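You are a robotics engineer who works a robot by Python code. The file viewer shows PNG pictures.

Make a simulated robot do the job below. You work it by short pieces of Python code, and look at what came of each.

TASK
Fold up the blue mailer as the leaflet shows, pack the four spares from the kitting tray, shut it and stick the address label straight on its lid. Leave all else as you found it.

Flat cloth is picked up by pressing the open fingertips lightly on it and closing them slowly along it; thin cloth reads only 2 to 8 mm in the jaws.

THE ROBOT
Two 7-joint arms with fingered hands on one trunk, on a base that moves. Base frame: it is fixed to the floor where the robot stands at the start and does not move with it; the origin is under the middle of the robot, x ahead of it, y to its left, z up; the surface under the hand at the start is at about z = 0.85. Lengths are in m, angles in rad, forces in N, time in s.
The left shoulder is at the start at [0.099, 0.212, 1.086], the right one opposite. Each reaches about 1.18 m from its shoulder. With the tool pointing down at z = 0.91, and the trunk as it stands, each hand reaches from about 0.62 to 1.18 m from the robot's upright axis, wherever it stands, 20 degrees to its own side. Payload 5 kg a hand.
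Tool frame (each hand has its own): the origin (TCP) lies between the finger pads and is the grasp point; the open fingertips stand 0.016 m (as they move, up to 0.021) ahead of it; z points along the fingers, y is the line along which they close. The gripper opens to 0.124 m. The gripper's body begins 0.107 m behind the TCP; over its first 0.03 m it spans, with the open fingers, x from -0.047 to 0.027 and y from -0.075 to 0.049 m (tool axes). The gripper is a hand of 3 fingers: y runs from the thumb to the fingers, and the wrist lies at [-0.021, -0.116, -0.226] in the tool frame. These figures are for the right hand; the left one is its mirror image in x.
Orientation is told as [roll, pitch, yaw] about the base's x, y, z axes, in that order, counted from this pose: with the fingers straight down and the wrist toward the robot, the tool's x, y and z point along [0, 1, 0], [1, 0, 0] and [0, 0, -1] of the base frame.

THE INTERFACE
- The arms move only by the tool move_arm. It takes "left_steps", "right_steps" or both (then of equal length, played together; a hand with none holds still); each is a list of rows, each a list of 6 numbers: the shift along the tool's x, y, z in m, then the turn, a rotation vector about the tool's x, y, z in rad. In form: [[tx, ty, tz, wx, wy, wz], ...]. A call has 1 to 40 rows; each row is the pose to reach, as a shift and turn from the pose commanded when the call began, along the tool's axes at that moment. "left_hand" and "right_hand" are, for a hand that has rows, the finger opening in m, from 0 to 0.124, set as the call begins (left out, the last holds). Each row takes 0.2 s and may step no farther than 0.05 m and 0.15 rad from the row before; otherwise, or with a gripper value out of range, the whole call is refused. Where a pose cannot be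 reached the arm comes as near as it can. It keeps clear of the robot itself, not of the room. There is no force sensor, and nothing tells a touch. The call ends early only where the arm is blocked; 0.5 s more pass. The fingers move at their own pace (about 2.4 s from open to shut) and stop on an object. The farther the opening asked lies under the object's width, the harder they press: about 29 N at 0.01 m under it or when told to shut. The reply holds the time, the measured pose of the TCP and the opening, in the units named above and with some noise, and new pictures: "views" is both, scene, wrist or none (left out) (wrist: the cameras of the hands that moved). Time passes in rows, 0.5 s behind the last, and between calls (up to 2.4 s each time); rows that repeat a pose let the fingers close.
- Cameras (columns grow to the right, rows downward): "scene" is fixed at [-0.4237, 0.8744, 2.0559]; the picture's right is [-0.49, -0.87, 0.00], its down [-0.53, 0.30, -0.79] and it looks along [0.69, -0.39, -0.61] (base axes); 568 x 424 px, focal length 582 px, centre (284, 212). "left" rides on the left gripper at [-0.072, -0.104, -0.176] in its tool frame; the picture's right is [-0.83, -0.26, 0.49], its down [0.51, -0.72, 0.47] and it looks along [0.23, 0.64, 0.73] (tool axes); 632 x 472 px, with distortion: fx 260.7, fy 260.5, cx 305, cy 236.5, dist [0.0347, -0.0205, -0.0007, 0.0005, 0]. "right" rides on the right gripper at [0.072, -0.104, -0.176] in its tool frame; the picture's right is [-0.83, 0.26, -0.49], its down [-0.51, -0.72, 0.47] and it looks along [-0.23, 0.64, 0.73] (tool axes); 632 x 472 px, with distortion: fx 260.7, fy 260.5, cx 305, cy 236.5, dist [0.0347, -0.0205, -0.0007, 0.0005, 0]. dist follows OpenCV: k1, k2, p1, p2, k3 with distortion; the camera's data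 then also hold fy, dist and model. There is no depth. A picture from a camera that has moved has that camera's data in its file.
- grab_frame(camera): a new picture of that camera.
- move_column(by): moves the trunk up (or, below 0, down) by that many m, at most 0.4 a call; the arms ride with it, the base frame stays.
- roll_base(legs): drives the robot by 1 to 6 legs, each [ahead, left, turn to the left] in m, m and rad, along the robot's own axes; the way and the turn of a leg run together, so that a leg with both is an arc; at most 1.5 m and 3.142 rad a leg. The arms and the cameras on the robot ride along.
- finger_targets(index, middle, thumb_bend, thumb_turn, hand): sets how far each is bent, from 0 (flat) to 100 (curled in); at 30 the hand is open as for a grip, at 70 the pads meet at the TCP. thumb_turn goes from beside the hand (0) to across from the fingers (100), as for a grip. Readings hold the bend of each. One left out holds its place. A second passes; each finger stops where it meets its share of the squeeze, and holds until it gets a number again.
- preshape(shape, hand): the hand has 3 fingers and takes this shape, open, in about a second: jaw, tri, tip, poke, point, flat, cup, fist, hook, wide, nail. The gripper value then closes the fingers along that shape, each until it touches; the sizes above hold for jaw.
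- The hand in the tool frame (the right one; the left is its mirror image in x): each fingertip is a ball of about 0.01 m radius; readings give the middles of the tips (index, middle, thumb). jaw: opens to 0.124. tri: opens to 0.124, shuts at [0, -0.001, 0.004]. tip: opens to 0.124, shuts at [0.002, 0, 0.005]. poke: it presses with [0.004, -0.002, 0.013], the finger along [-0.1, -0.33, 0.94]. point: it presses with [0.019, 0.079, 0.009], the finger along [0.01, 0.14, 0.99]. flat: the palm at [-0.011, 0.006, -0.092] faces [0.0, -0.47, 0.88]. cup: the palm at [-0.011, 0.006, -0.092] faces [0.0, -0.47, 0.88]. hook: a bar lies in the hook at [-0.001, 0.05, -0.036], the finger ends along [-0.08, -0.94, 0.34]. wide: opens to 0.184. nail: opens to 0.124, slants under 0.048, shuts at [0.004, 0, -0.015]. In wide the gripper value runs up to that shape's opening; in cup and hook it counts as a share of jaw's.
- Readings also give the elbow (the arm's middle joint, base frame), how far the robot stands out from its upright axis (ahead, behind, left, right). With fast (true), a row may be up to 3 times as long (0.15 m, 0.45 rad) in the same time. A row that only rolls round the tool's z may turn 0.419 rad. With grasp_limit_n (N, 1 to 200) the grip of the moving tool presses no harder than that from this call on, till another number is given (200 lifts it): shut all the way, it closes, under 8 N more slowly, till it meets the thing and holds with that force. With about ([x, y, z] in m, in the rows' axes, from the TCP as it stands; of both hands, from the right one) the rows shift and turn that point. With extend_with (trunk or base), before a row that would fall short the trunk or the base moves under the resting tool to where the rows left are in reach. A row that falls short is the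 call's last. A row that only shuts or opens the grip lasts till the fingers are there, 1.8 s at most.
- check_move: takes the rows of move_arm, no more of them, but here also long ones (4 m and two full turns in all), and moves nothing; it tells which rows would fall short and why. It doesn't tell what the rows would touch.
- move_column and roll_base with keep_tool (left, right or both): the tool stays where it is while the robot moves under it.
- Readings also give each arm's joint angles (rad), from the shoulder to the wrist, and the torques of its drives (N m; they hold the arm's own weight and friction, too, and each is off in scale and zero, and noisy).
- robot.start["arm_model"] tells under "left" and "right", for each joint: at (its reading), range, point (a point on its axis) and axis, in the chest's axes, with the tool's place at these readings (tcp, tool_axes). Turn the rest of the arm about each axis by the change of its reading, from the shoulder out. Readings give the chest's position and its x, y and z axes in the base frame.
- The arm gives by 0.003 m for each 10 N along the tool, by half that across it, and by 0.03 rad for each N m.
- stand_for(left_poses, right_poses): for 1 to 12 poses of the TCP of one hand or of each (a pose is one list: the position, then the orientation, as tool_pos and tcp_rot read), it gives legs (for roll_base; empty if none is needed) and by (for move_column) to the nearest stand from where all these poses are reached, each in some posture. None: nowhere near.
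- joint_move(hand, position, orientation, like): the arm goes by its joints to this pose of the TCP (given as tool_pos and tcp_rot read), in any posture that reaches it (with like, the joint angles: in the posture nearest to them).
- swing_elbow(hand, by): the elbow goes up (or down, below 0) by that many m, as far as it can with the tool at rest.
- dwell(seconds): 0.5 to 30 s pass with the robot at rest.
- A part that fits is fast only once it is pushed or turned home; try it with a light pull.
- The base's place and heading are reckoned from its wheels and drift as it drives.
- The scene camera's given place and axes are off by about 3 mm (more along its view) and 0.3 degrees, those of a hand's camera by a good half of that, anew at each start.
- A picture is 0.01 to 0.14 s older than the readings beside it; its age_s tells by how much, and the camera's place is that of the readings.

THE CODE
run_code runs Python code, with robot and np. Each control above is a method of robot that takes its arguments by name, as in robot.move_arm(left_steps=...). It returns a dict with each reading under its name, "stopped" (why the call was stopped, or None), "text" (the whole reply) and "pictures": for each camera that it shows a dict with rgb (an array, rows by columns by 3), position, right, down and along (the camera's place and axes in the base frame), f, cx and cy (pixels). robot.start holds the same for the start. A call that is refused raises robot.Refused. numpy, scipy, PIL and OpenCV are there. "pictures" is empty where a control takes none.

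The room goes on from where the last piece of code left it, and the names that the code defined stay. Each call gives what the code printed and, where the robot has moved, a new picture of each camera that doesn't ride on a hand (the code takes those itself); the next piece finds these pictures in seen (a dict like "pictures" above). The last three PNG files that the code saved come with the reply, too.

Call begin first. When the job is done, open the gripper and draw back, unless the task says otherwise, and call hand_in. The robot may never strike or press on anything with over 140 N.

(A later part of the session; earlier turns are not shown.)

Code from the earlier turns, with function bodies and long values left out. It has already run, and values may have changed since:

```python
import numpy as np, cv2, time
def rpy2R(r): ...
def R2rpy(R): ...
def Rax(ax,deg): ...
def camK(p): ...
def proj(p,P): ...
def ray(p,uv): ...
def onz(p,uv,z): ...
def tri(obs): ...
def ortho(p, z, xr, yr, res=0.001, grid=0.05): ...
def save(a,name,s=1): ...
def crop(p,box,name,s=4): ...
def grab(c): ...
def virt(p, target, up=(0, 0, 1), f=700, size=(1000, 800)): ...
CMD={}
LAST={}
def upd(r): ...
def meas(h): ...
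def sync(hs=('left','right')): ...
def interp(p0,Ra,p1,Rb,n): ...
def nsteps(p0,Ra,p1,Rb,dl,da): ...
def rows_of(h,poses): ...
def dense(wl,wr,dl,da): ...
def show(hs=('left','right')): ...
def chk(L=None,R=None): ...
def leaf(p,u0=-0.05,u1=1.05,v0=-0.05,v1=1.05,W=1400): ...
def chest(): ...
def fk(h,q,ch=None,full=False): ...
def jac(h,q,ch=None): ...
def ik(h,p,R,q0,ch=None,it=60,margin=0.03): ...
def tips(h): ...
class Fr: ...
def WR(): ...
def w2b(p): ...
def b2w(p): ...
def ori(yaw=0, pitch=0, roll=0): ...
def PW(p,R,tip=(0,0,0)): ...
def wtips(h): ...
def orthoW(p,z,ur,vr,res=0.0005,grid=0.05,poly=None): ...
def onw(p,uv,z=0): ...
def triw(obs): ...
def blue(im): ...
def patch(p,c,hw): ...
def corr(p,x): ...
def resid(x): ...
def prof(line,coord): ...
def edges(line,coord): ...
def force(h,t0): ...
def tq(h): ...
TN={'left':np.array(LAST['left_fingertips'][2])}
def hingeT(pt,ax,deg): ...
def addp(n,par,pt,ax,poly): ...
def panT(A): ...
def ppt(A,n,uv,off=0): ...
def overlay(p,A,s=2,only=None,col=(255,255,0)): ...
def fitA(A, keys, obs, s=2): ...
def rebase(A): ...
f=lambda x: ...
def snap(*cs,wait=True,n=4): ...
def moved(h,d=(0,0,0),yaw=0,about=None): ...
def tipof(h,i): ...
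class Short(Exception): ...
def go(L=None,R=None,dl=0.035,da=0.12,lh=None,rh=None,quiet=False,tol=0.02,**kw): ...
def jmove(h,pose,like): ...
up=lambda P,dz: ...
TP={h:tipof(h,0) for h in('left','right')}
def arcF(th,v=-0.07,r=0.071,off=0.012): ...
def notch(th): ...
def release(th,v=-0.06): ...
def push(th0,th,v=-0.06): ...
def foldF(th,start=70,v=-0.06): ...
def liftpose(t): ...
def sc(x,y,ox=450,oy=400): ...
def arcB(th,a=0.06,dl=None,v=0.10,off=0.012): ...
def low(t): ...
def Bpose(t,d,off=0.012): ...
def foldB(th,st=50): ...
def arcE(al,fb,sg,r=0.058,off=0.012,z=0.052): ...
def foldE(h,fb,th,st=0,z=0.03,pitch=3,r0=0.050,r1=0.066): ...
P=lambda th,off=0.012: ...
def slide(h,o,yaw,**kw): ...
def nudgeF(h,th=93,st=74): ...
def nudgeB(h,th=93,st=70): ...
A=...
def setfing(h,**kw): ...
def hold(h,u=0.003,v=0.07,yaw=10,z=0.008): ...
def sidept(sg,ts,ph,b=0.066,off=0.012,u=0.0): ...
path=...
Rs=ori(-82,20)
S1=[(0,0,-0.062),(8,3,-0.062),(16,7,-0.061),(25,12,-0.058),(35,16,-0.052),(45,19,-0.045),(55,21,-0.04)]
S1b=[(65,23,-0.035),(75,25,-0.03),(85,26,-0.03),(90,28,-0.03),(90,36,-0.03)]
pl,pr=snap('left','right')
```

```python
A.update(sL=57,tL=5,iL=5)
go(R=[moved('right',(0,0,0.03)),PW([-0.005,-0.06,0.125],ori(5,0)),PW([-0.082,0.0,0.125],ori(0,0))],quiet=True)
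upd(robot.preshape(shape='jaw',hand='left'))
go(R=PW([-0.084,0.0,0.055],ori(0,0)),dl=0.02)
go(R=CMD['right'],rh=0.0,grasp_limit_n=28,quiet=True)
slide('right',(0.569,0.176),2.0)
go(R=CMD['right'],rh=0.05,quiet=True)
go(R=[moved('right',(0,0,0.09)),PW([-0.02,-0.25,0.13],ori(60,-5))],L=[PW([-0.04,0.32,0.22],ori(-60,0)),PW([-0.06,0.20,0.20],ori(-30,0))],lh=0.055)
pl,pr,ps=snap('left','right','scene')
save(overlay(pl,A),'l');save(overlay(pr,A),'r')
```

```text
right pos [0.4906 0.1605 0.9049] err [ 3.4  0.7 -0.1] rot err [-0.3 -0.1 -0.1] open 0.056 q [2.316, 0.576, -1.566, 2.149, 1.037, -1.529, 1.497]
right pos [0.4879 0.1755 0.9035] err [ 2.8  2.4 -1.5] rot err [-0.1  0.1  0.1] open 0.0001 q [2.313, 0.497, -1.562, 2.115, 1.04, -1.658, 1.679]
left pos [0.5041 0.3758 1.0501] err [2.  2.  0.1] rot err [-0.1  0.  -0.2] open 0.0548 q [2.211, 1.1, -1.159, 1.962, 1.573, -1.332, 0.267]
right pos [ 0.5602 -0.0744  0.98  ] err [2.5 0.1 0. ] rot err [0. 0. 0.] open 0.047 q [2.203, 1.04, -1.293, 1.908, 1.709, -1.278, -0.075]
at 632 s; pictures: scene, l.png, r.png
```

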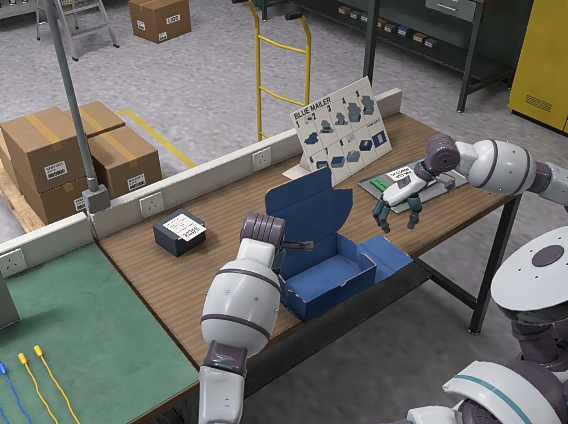

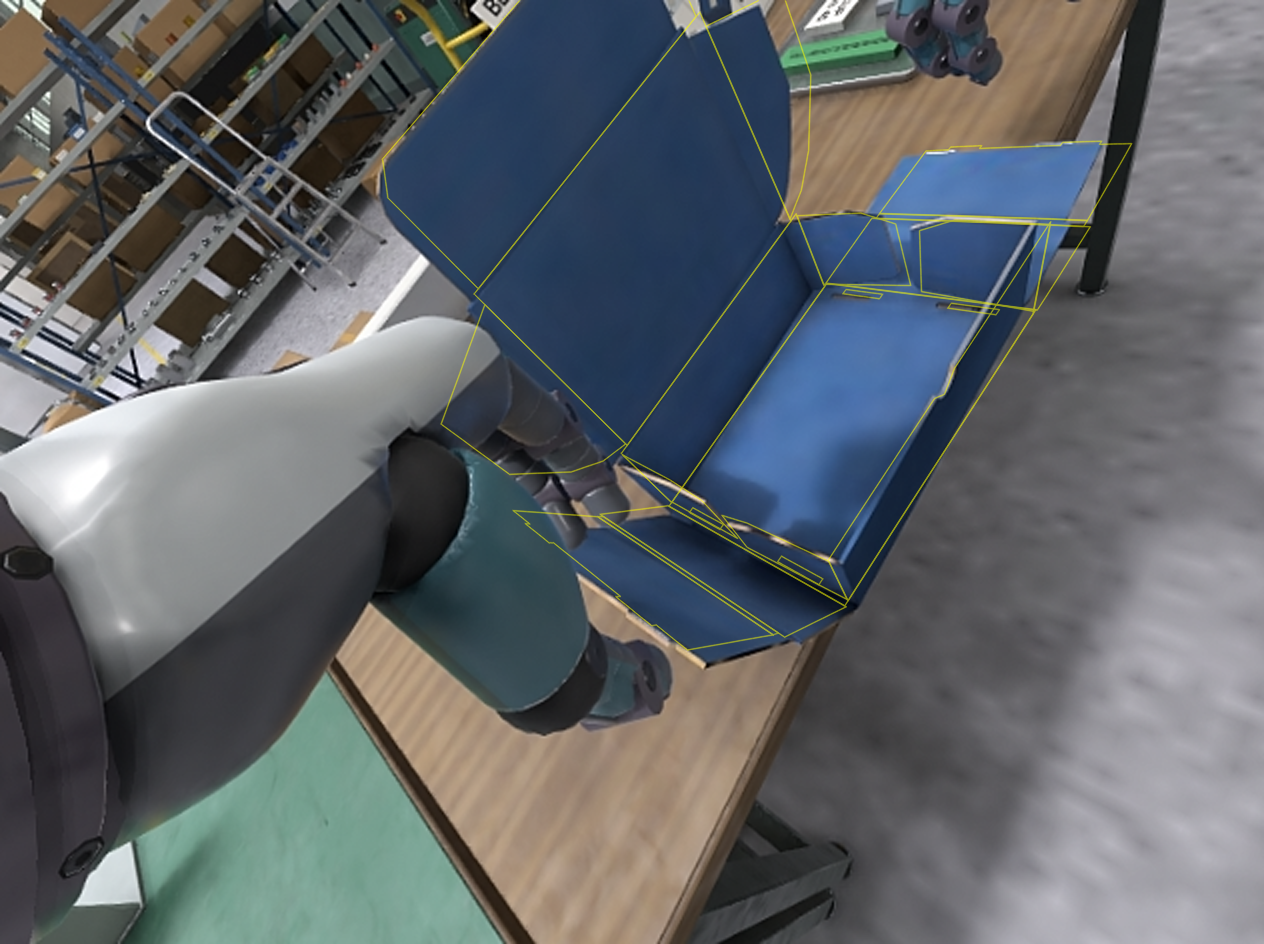

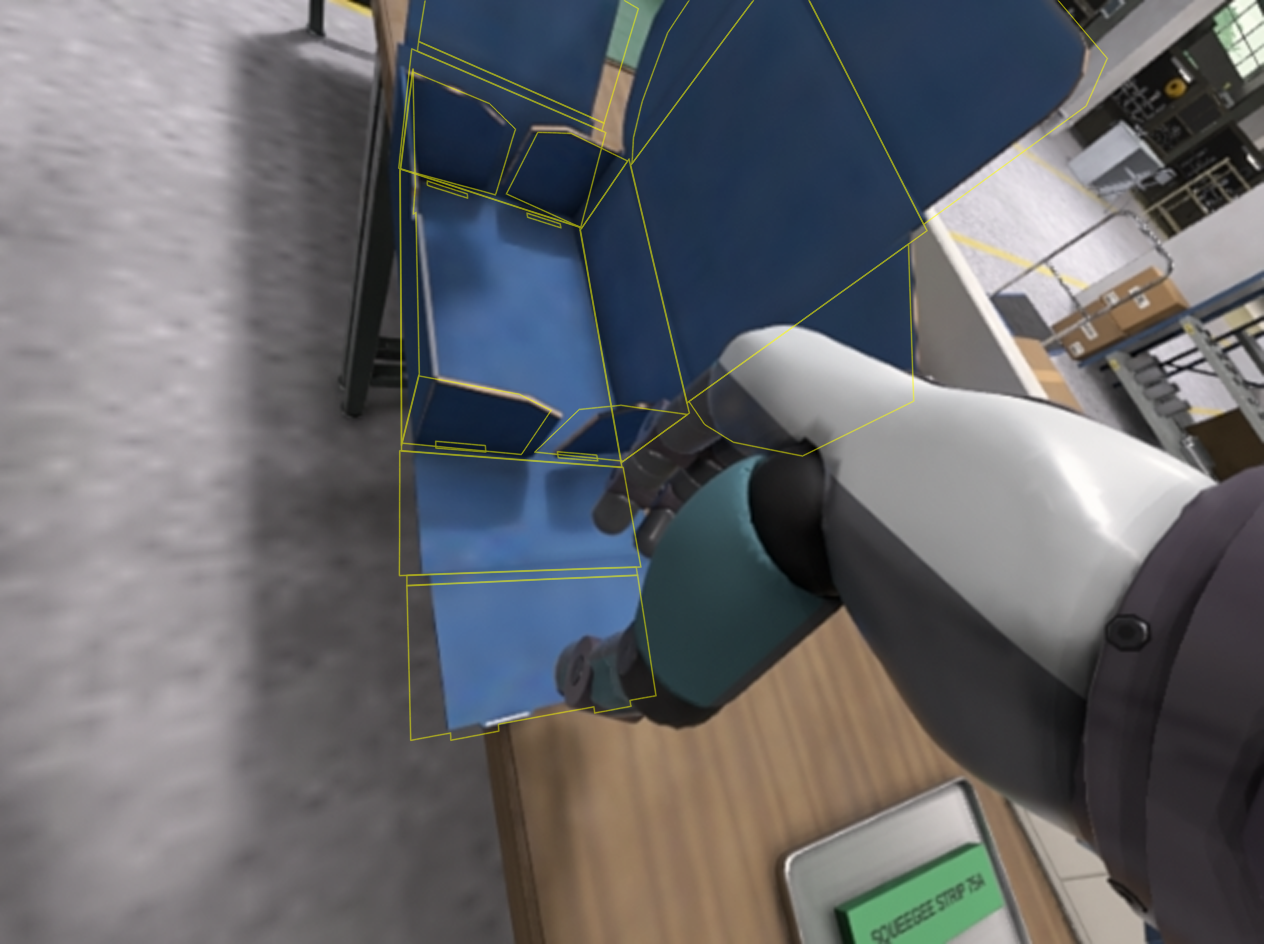

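```python
A=fitA(A,['du','dv','yaw','F','sL'],[(pr,'base',(-.076,-.294),(450,730)),(pr,'F',(-.162,-.124),(435,376)),(pr,'F',(-.162,.124),(411,72)),(pr,'base',(-.082,-.208),(428,574)),(pl,'base',(-.076,-.294),(1103,142)),(pl,'base',(.076,-.294),(903,157)),(pl,'F',(-.162,-.124),(1033,225)),(pl,'F',(-.162,.124),(840,563)),(pl,'iL',(-.076,.294),(706,665))])
rebase(A); print('edge',onw(pr,(512/2,724/2)),onw(pr,(543/2,935/2)))
go(L=PW([-0.005,0.075,0.15],ori(-10,0)),R=PW([-0.04,-0.36,0.12],ori(80,5)),quiet=True)
hold('left')
upd(robot.preshape(shape='nail',hand='right'))
go(R=[CMD['right']]*3,rh=0.04,quiet=True); upd(robot.dwell(seconds=0.5))
setfing('right',index=95,middle=95); TN['right']=tipof('right',2)
pl=snap('left'); save(overlay(pl,A),'l')
```

```text
{'du': 0.0019, 'dv': 0.004, 'yaw': 3.2891, 'F': 88.0999, 'sL': 56.5274} res px [-1.   1.3  1.4  0.5 -3.1 -2.9 -1.7  0.4 -1.1  1.  -1.1  0.5 -0.3 -2.6 -1.4 -0.2 -1.2 -0.4]
W [0.5708 0.1801 0.85  ] 5.2890999999999995
edge [-0.0404 -0.298   0.    ] [-0.0378 -0.3954  0.    ]
hold [ -0.5709  -0.9654 -23.0772] [[ 0.0392  0.0594  0.0128]
 [ 0.0444  0.0823  0.013 ]
 [-0.0334  0.08    0.0143]]
right [95.0, 95.0, 50.0, 100.0] [[0.0077, -0.0143, -0.0597], [-0.0136, -0.014, -0.0588], [0.0028, -0.0308, -0.0162]]
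at 647 s; pictures: scene, l.png
```

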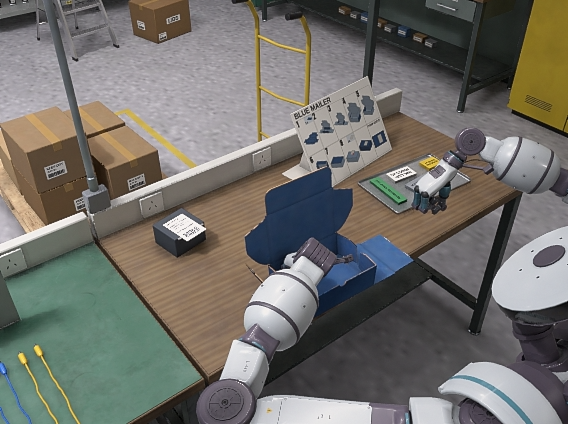

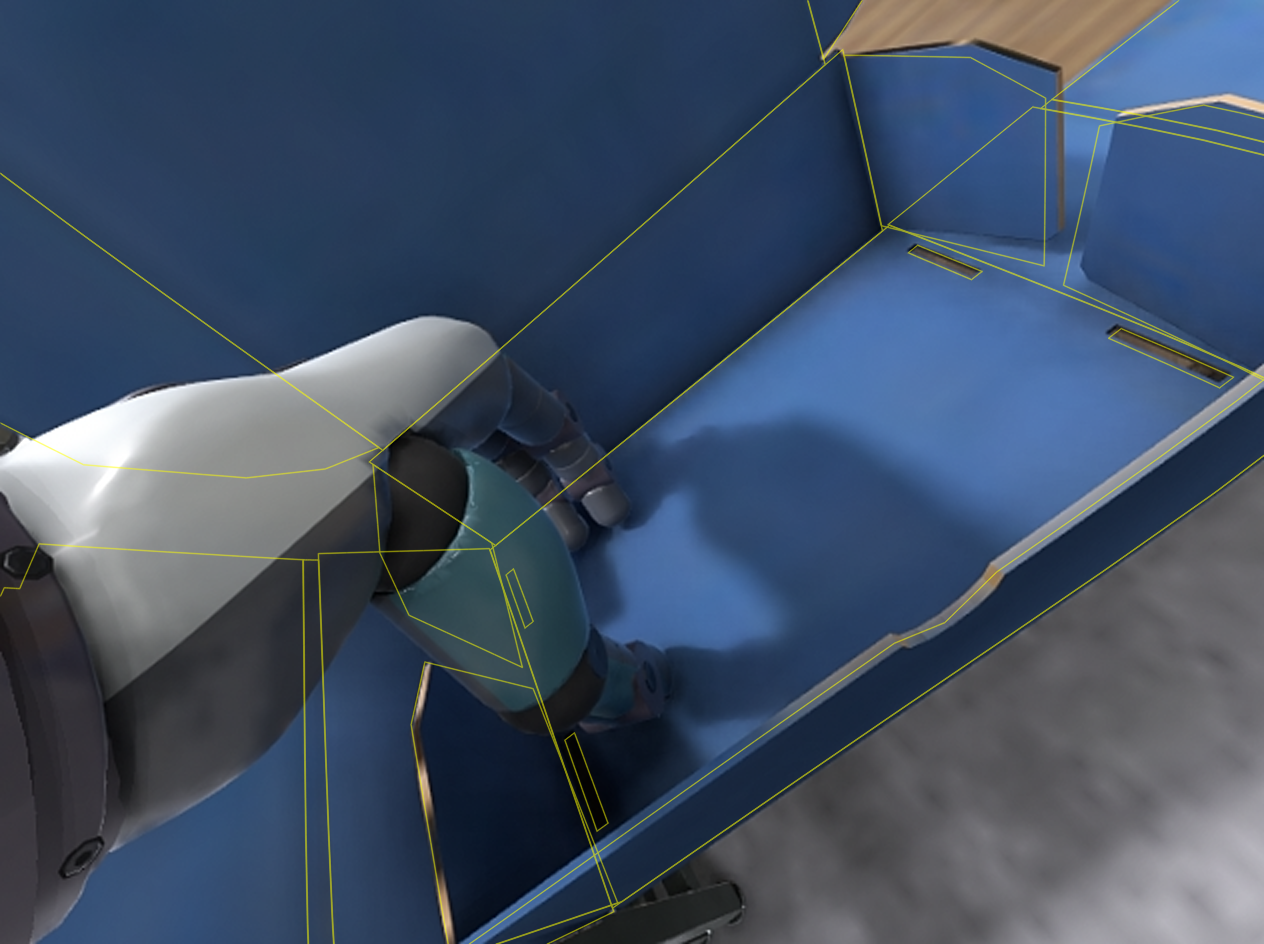

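```python
upd(robot.preshape(shape='jaw',hand='right')); upd(robot.preshape(shape='poke',hand='right')); upd(robot.dwell(seconds=1))
setfing('right',index=3); TP['right']=tipof('right',0)
go(R=PW([0.04,-0.27,0.09],ori(88,4),TP['right']),quiet=True)
foldE('right','B',134,st=72,z=0.035,pitch=4,r0=0.054,r1=0.064)
foldE('right','F',132,st=72,z=0.035,pitch=4,r0=0.054,r1=0.064)
nudgeF('right',92); go(R=PW([0.0,-0.27,0.10],ori(90,10),TP['right']),quiet=True); nudgeB('right',95)
go(R=[PW([0.03,-0.27,0.13],ori(80,5),TP['right']),PW([-0.02,-0.25,0.13],ori(60,-5))],quiet=True)
pl,pr=snap('left','right'); A.update(eBR=90,eFR=90,B=86,F=89)
save(overlay(pl,A),'l');save(overlay(pr,A),'r')
```

```text
right [1.0, 93.0, 100.0, 100.0] [[0.0157, 0.1168, -0.0269], [-0.0135, -0.0046, -0.0572], [0.0086, -0.0037, -0.0495]]
at 695 s; pictures: scene, l.png, r.png
```

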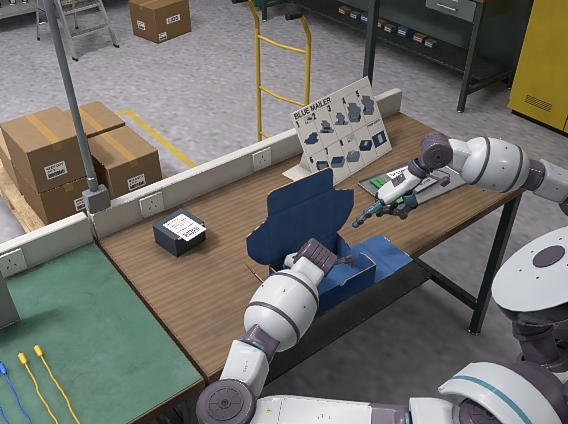

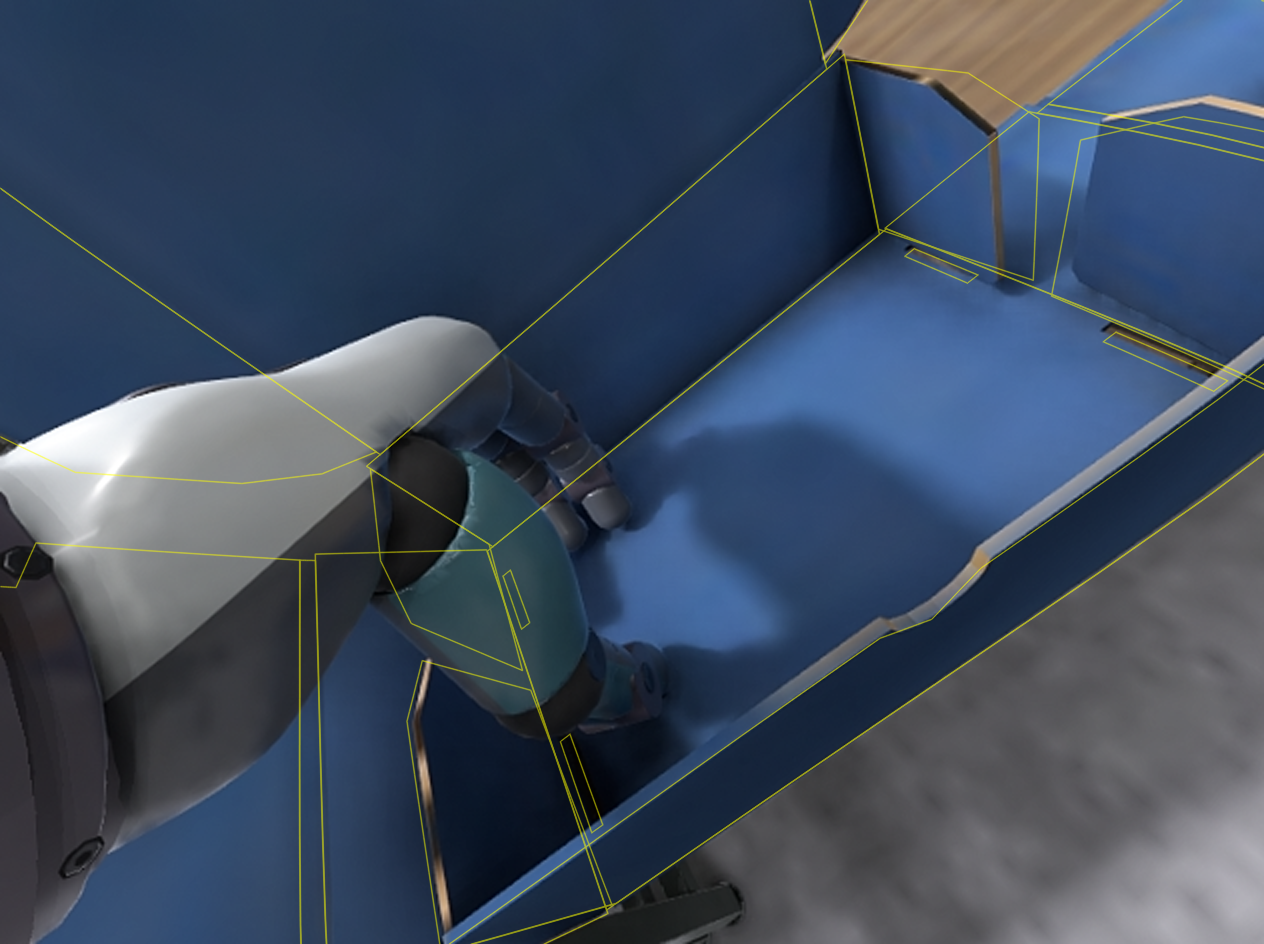

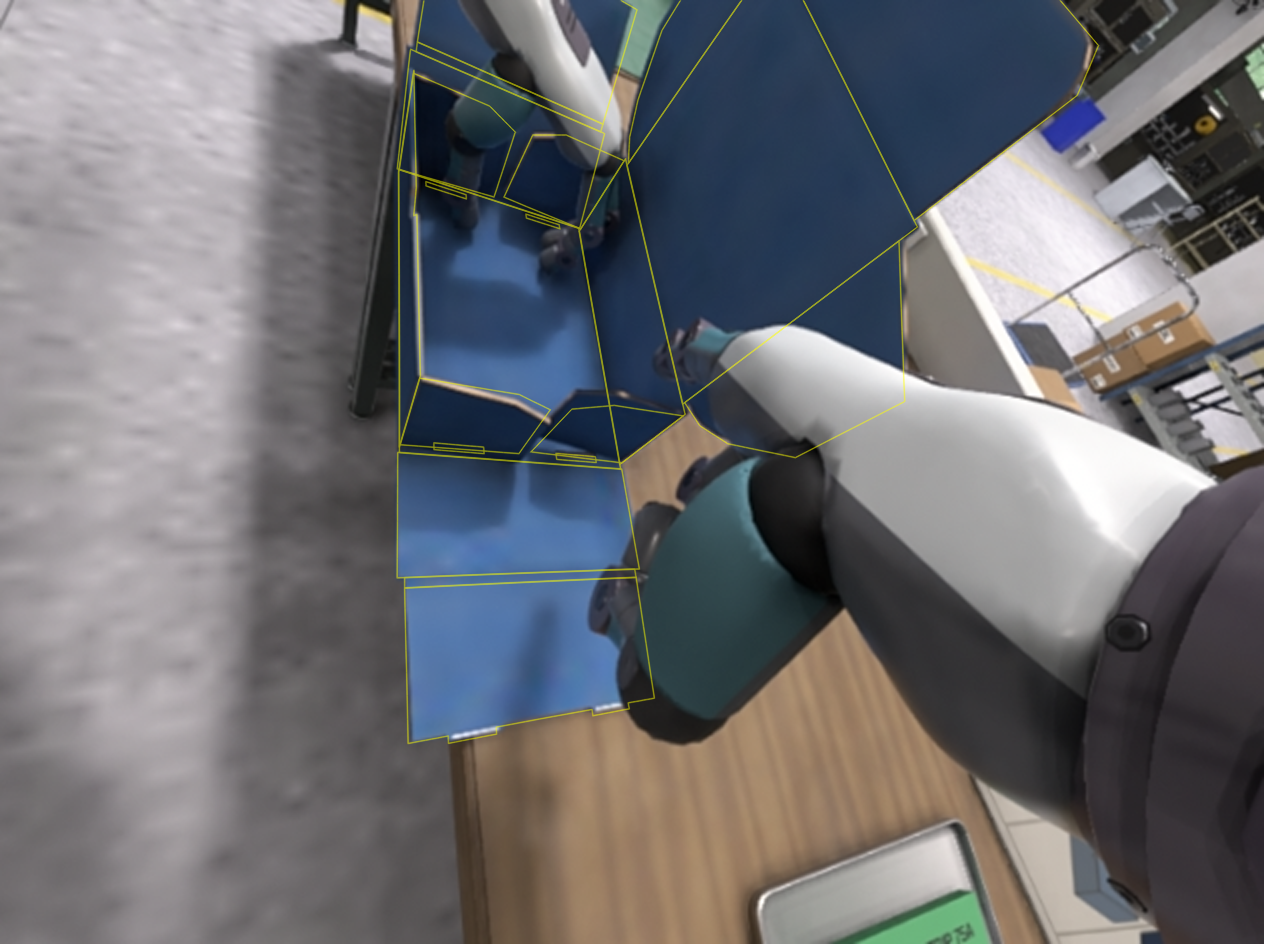

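```python
A.update(eBR=101,eFR=85)
go(R=PW([-0.04,-0.36,0.12],ori(80,5)),quiet=True)
upd(robot.preshape(shape='jaw',hand='right')); upd(robot.preshape(shape='nail',hand='right'))
go(R=[CMD['right']]*3,rh=0.04,quiet=True); upd(robot.dwell(seconds=0.5))
setfing('right',index=95,middle=95); TN['right']=tipof('right',2)
Rs=ori(82,20)
go(R=[PW([-0.072,-0.33,0.06],Rs,TN['right']),PW([-0.069,-0.322,-0.014],Rs,TN['right'])],dl=0.025,quiet=True)
go(R=[PW([-0.065,-0.281,-0.014],Rs,TN['right'])],dl=0.012,quiet=True); print(wtips('right')[2])
go(R=[PW(sidept(-1,t,ph,u=u-0.003),Rs,TN['right']) for t,ph,u in S1],dl=0.012,quiet=True)
pl=snap('left'); save(overlay(pl,dict(A,sR=55,tR=10,iR=10)),'a')
go(R=[PW(sidept(-1,t,ph,u=u),Rs,TN['right']) for t,ph,u in S1b],dl=0.01)
pl,pr=snap('left','right'); A.update(sR=90,tR=18,iR=18)
save(overlay(pl,A),'l');save(overlay(pr,A),'r')
```

```text
right [95.0, 95.0, 50.0, 100.0] [[0.0079, -0.0139, -0.0584], [-0.0142, -0.0138, -0.0593], [0.0027, -0.0308, -0.0159]]
[-0.0619 -0.2786 -0.0142]
right pos [0.5567 0.1171 0.9915] err [ 2.5  2.2 -1.7] rot err [-0.1 -0.4  0.2] open 0.0313 q [2.121, 0.836, -1.304, 1.815, 2.028, -0.892, -0.55]
at 716 s; pictures: scene, a.png, l.png, r.png
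```

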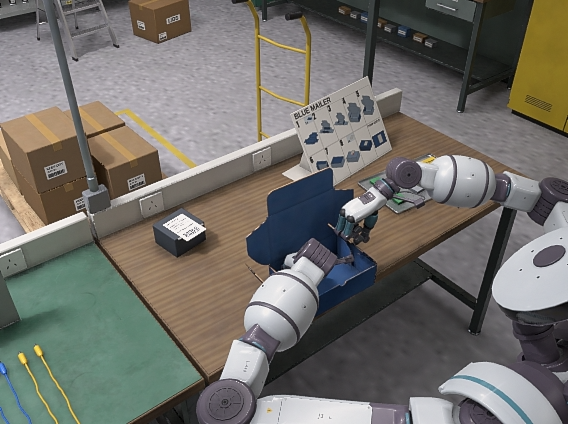

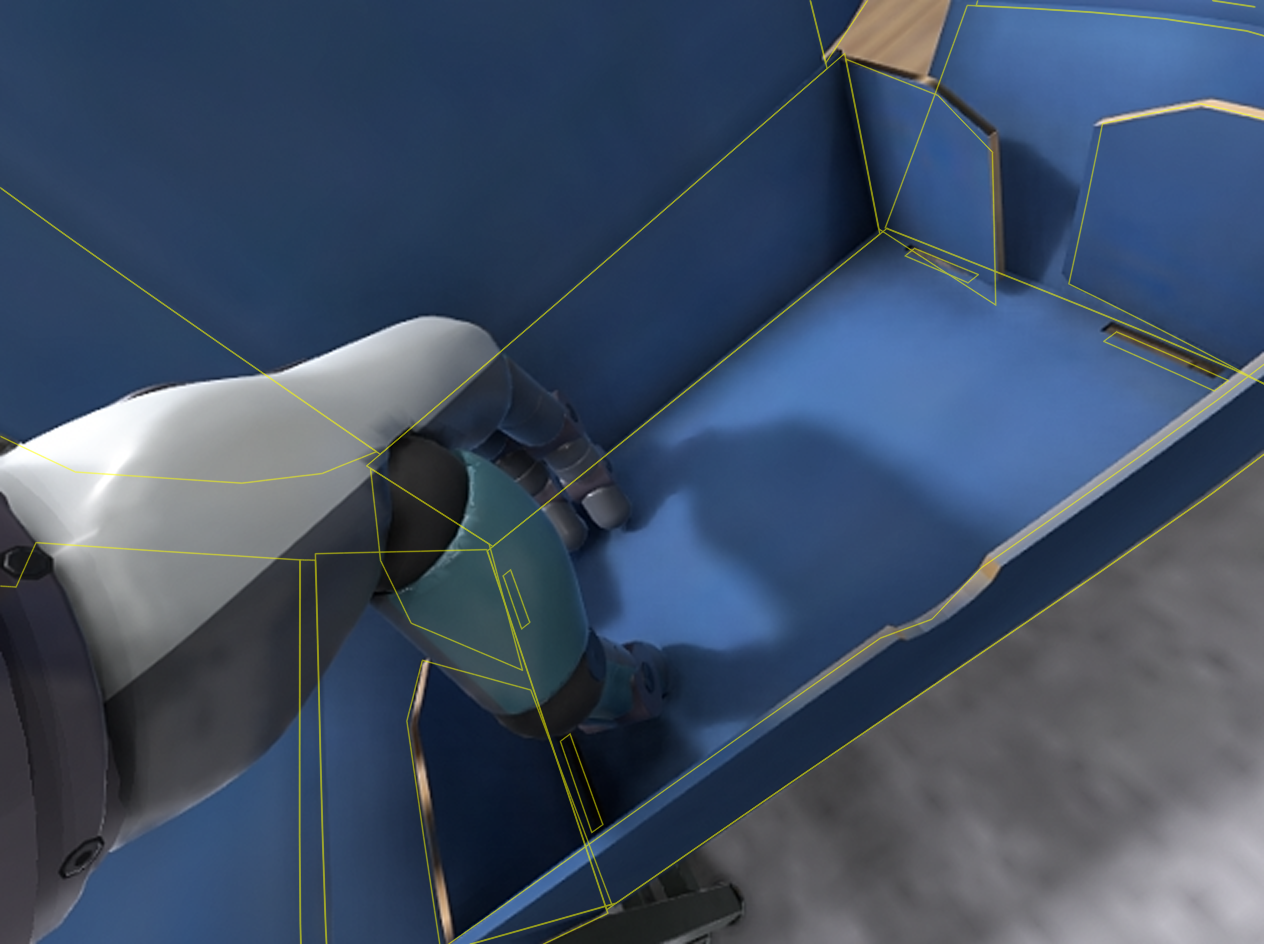

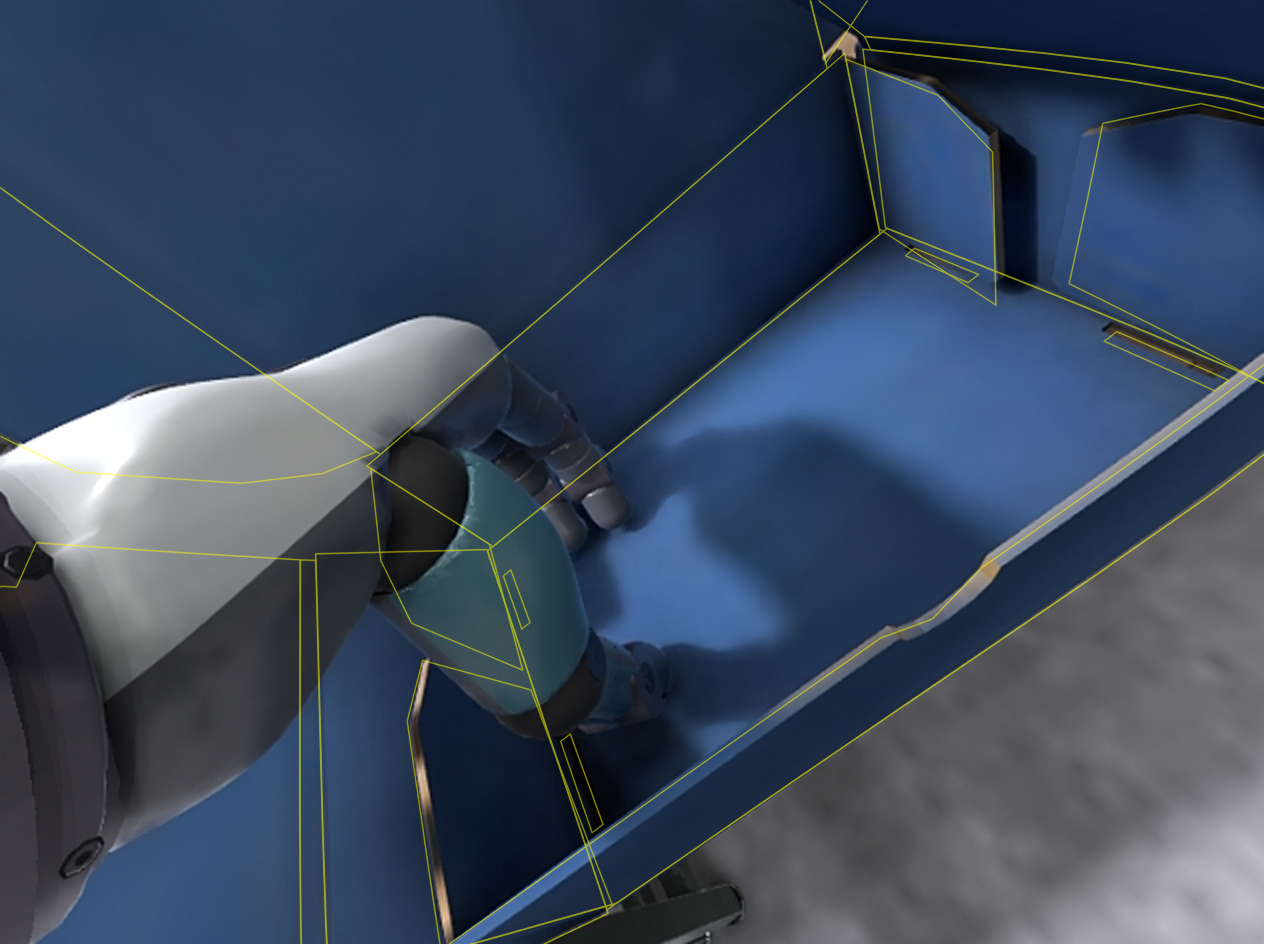

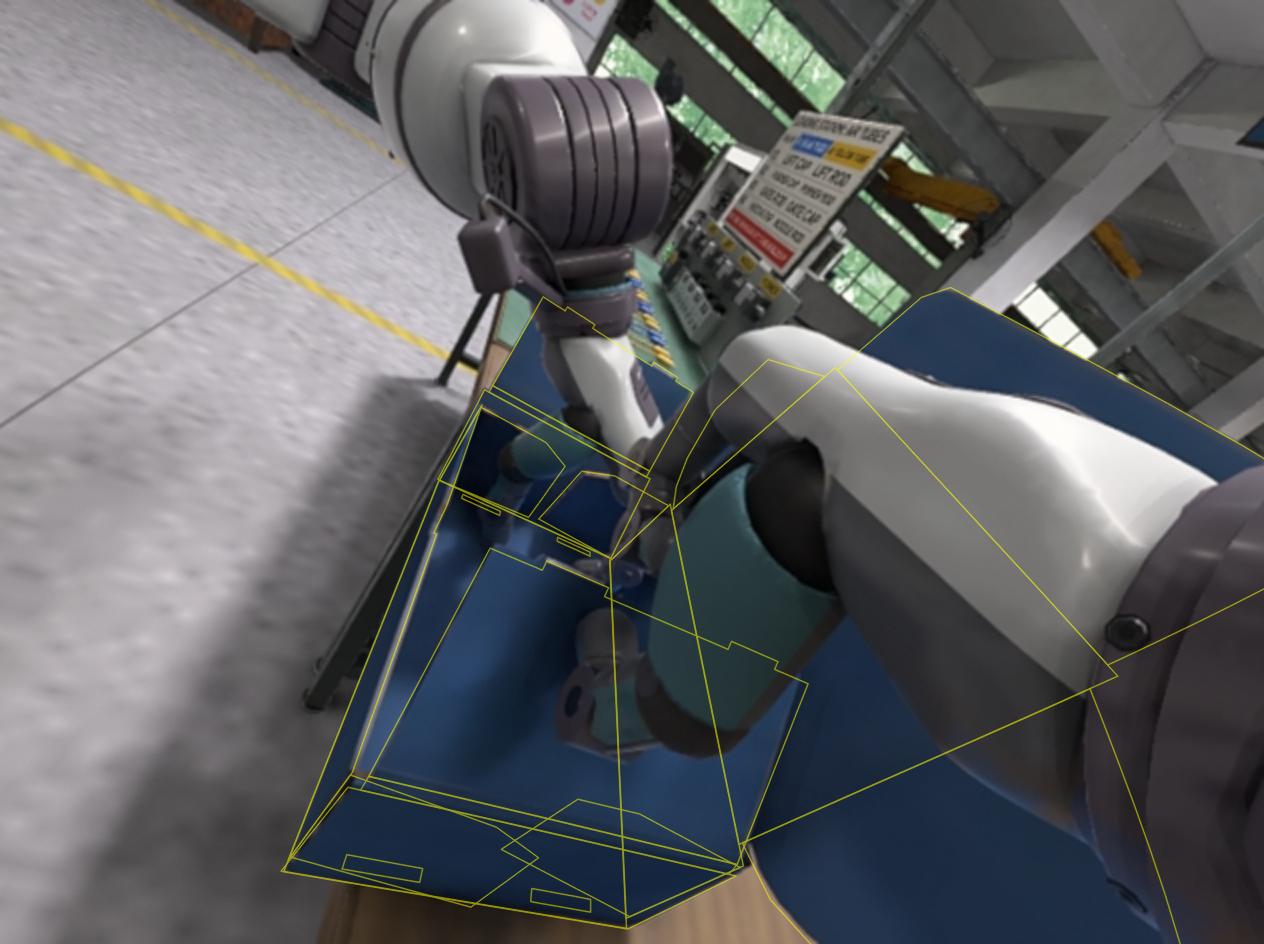

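```python
import inspect
import types
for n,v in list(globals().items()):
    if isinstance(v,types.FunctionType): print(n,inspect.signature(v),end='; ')
print()
print(A); print(TP,TN)
print(sidept(-1,90,36,u=-0.03),sidept(-1,90,90),sidept(-1,90,180),sidept(-1,90,135))
show()
P=snap('left','right','scene')
print(type(P))
```

```text
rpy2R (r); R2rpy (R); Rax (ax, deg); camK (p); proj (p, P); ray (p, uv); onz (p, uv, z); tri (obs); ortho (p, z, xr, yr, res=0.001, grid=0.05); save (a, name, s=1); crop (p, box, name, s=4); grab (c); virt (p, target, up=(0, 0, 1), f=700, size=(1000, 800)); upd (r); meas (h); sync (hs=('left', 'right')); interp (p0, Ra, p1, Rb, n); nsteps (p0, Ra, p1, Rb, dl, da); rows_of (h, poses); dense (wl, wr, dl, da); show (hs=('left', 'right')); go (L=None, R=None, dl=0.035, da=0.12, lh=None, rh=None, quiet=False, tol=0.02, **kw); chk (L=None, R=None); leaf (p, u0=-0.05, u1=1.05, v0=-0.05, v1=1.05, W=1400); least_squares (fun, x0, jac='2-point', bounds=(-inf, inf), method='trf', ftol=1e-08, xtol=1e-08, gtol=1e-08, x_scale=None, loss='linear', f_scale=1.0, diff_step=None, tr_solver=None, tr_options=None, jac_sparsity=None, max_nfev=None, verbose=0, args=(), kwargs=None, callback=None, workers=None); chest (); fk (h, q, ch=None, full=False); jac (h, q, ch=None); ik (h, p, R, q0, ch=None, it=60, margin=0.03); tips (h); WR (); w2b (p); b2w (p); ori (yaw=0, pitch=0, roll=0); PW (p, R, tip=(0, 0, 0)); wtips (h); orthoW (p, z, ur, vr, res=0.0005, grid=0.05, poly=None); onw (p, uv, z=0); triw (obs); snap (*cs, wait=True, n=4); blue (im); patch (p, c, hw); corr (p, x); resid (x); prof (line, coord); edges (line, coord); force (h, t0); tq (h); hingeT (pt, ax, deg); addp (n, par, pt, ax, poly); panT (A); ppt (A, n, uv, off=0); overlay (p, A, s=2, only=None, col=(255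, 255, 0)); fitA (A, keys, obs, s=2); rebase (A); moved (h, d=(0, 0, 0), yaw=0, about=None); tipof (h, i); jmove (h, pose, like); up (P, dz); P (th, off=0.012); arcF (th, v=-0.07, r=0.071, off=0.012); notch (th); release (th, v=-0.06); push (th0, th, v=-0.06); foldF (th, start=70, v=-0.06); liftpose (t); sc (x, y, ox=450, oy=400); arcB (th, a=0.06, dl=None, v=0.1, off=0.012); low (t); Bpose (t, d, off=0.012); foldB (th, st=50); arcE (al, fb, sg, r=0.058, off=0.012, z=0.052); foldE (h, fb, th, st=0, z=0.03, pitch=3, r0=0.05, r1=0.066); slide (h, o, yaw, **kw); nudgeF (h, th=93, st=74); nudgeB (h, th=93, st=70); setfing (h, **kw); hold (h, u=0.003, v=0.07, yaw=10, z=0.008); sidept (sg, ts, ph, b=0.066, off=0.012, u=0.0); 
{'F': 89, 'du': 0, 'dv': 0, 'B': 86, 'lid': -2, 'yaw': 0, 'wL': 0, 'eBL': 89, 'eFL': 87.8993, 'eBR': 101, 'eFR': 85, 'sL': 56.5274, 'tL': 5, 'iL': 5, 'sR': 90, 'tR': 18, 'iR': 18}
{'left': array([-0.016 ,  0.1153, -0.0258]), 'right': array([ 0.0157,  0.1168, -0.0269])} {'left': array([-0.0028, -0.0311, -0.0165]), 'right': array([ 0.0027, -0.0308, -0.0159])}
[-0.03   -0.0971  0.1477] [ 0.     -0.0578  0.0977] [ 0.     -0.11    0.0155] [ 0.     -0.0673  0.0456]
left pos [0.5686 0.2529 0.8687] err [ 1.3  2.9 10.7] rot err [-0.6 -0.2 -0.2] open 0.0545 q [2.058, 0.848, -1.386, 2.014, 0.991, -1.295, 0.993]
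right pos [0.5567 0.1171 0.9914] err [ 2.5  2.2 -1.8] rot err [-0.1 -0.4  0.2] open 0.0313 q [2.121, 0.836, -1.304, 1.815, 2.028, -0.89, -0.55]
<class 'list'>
at 716 s; pictures: scene
```

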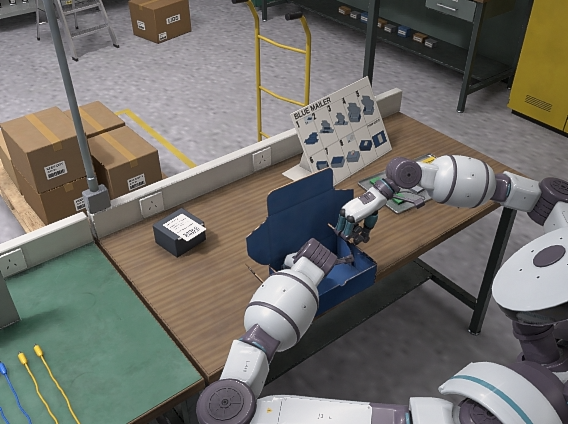

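```python
pl,pr,ps=P
save(overlay(pl,A),'a'); save(overlay(pr,A),'b'); crop(ps,(220,140,440,330),'c',5)
print(wtips('left'),wtips('right'),b2w(meas('right')[0]))
print(LAST.keys())
print(robot.start['text'][:3000])
```

```text
[[ 0.0392  0.0573  0.0136]
 [ 0.044   0.0816  0.0148]
 [-0.0327  0.0795  0.0156]] [[-0.0324 -0.0929  0.1915]
 [-0.0106 -0.0961  0.1926]
 [-0.0272 -0.0951  0.1459]] [-0.0198 -0.0614  0.1414]
dict_keys(['stopped', 't', 'left_tool_pos', 'left_tcp_rot', 'left_opening', 'left_shape', 'left_bend', 'left_fingertips', 'left_joint angles', 'left_joint torques', 'left_elbow', 'right_tool_pos', 'right_tcp_rot', 'right_opening', 'right_shape', 'right_bend', 'right_fingertips', 'right_joint angles', 'right_joint torques', 'right_elbow', 'trunk travel left (down, up)', 'robot x, y, heading', 'stands out', 'chest position', 'chest axes', 'arm_model', "right joints allow a turn about the tool's z of", "left joints allow a turn about the tool's z of", 'left hand out of reach, approached as far as the arm can'])
t: 0.0
left_tool_pos: [0.5646, 0.6033, 1.053]
left_tcp_rot: [0.0, 0.0, 0.0]
left_opening: 0.1235
left_shape: jaw
left_bend: [30.0, 30.0, 30.0, 97.0]
left_fingertips: [[-0.0089, 0.0706, 0.0042], [0.0159, 0.0709, 0.0055], [-0.0007, -0.0719, 0.0023]]
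left_joint angles: [0.635, 1.292, 0.703, 1.957, 1.381, -1.693, 0.201]
left_joint torques: [22.61, 33.73, 11.95, 2.59, -0.08, 0.94, -0.12]
left_elbow: [0.1259, 0.6797, 0.9777]
right_tool_pos: [0.667, 0.0205, 1.0679]
right_tcp_rot: [0.0, 0.0, -0.001]
right_opening: 0.1236
right_shape: jaw
right_bend: [30.0, 30.0, 30.0, 97.0]
right_fingertips: [[0.0094, 0.0714, 0.0041], [-0.0163, 0.0724, 0.0056], [0.0003, -0.0714, 0.0016]]
right_joint angles: [2.133, 0.435, -1.007, 2.051, 1.052, -2.011, 1.311]
right_joint torques: [43.02, -0.38, 15.54, -1.95, -1.03, 0.66, -0.02]
right_elbow: [0.545, -0.3879, 1.0726]
trunk travel left (down, up): [-0.275, 0.288]
robot x, y, heading: [0.0029, -0.0031, 0.001]
stands out: [0.762, 0.297, 0.756, 0.474]
chest position: [0.0832, 0.0007, 1.098]
chest axes: [[0.8074, 0.0, -0.59], [0.0, 1.0, 0.0], [0.59, 0.0, 0.8074]]
at 716 s; pictures: a.png, b.png, c.png
```

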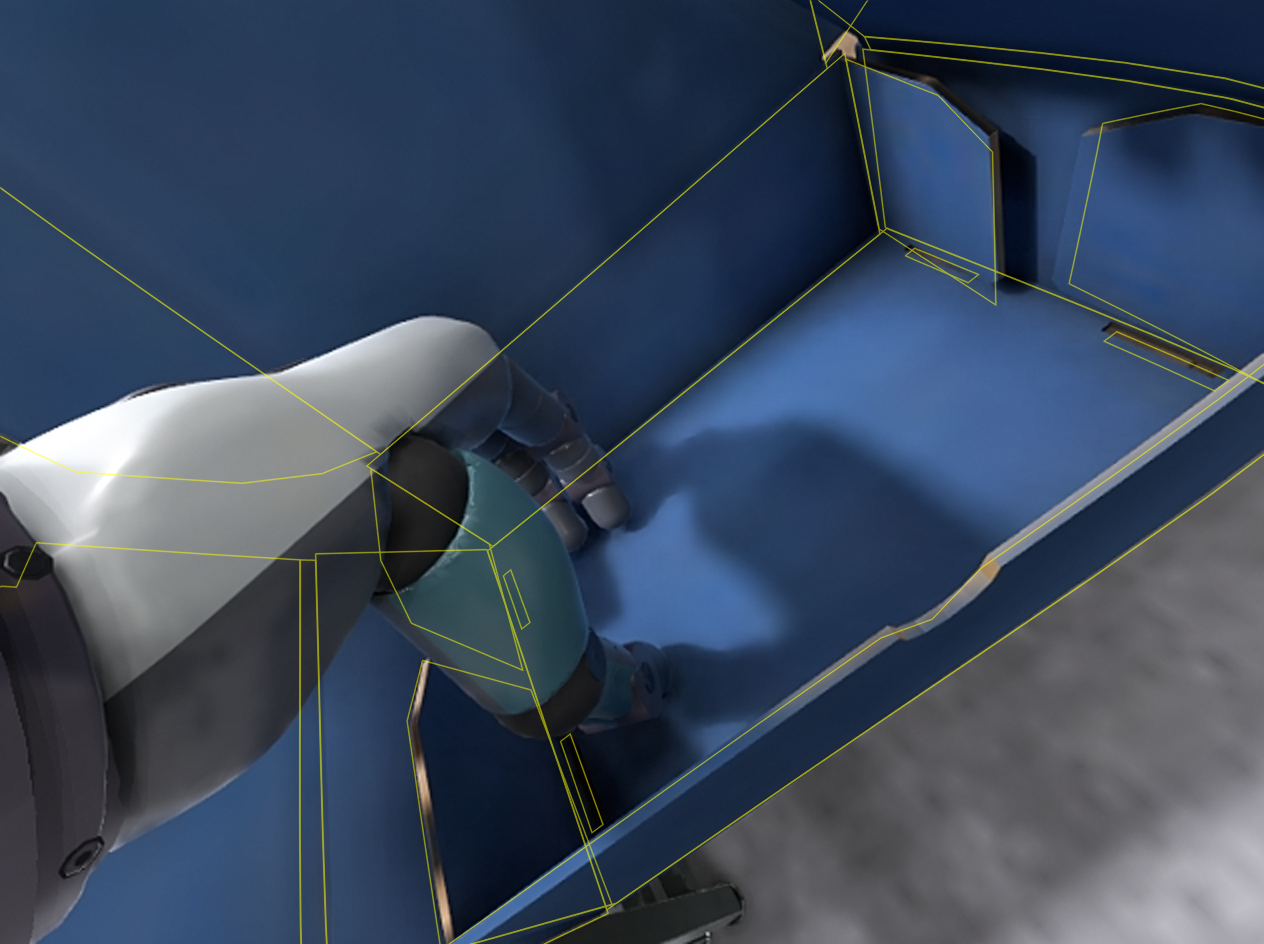

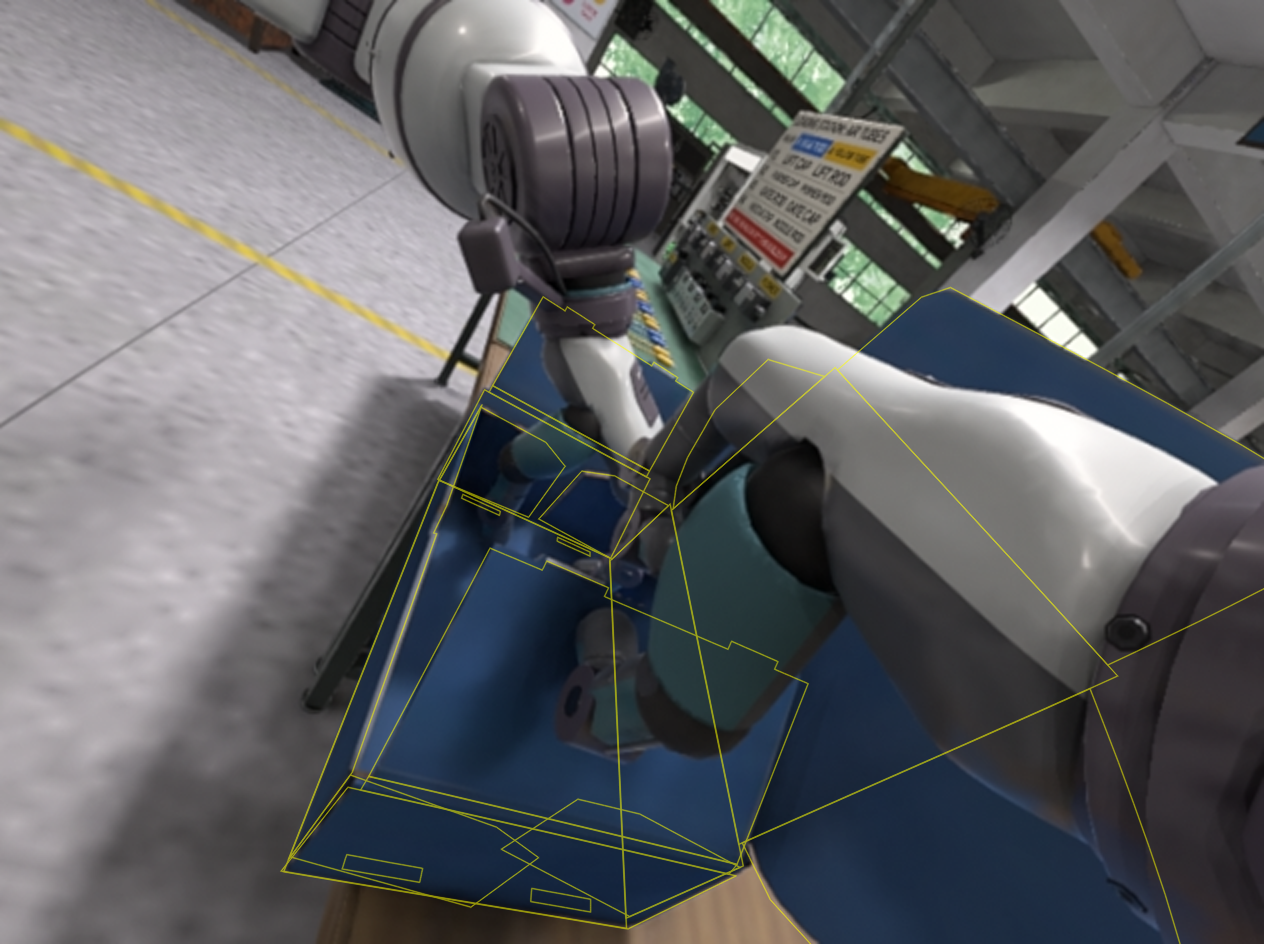

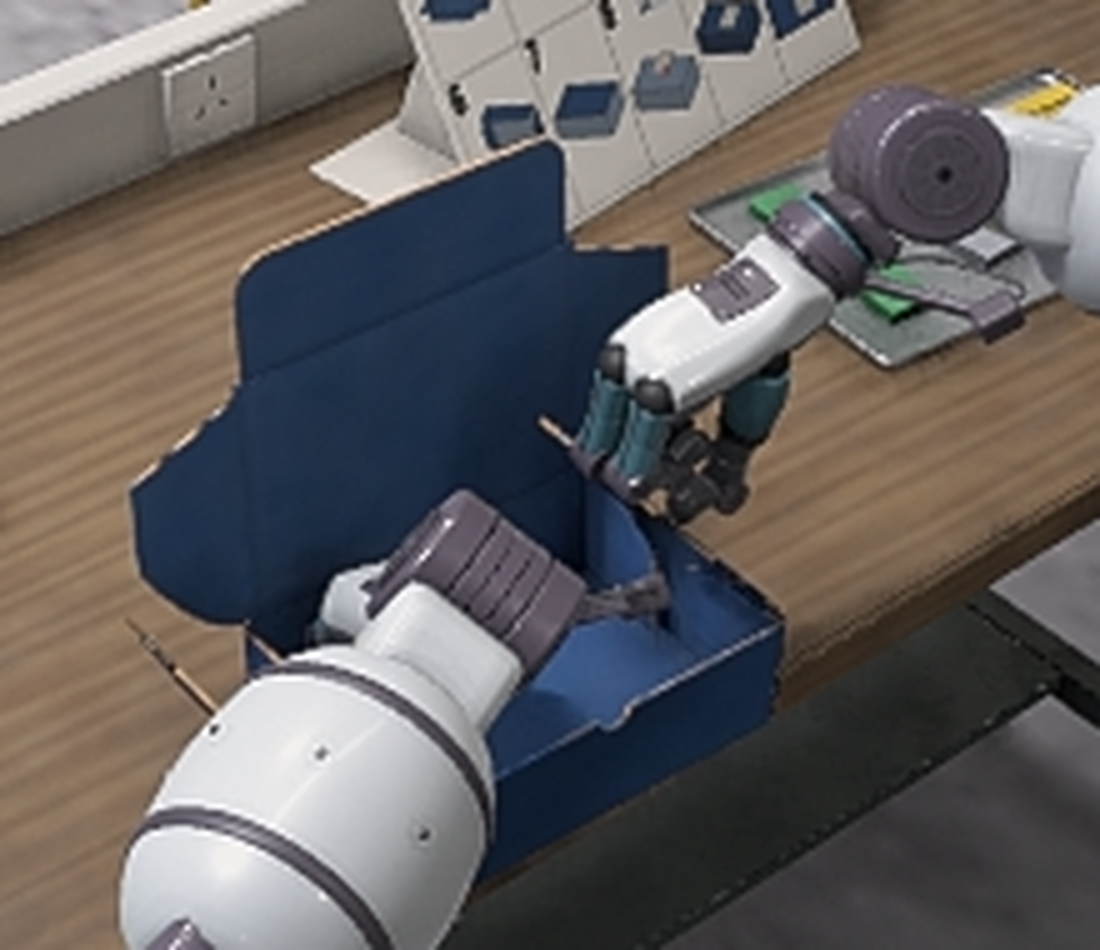

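```python
Rs=ori(82,20)
go(R=[PW(sidept(-1,t,ph,u=-0.03,off=0.014),Rs,TN['right']) for t,ph in [(86,28),(78,26),(70,25),(62,25)]],dl=0.015)
go(R=[PW((-0.03,-0.20,0.185),Rs,TN['right']),PW((-0.04,-0.32,0.19),Rs,TN['right'])],dl=0.025)
upd(robot.preshape(shape='jaw',hand='right'))
Rr=ori(90,0)
go(R=PW((-0.005,-0.32,0.19),Rr),rh=0.064)
upd(robot.dwell(seconds=1.0))
print(wtips('right'),LAST['right_fingertips'],LAST['right_opening'])
pl,pr,ps=snap('left','right','scene')
A.update(sR=57,tR=5,iR=5)
save(overlay(pr,A),'b'); crop(ps,(220,140,440,330),'c',5)
```

```text
right pos [0.5647 0.0296 0.9883] err [ 2.5  1.9 -0.4] rot err [-0.  -0.4  0.2] open 0.0312 q [2.058, 0.969, -1.232, 1.808, 2.122, -0.976, -0.695]
right pos [ 0.5661 -0.1055  1.0366] err [1.3 2.5 1. ] rot err [ 0.1 -0.4  0. ] open 0.0312 q [2.068, 1.138, -1.147, 1.735, 2.285, -1.175, -0.853]
right pos [ 0.5977 -0.1368  1.0388] err [ 2.4  2.2 -1.2] rot err [-0.2  0.   0.3] open 0.07 q [2.244, 0.986, -1.253, 1.564, 2.107, -1.525, -0.871]
[[-0.0107 -0.2771  0.184 ]
 [ 0.0127 -0.2768  0.1841]
 [-0.002  -0.3594  0.1865]] [[0.0079, 0.041, 0.0048], [-0.0155, 0.0412, 0.0047], [-0.0004, -0.0413, 0.0027]] 0.0623
at 724 s; pictures: scene, b.png, c.png
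```

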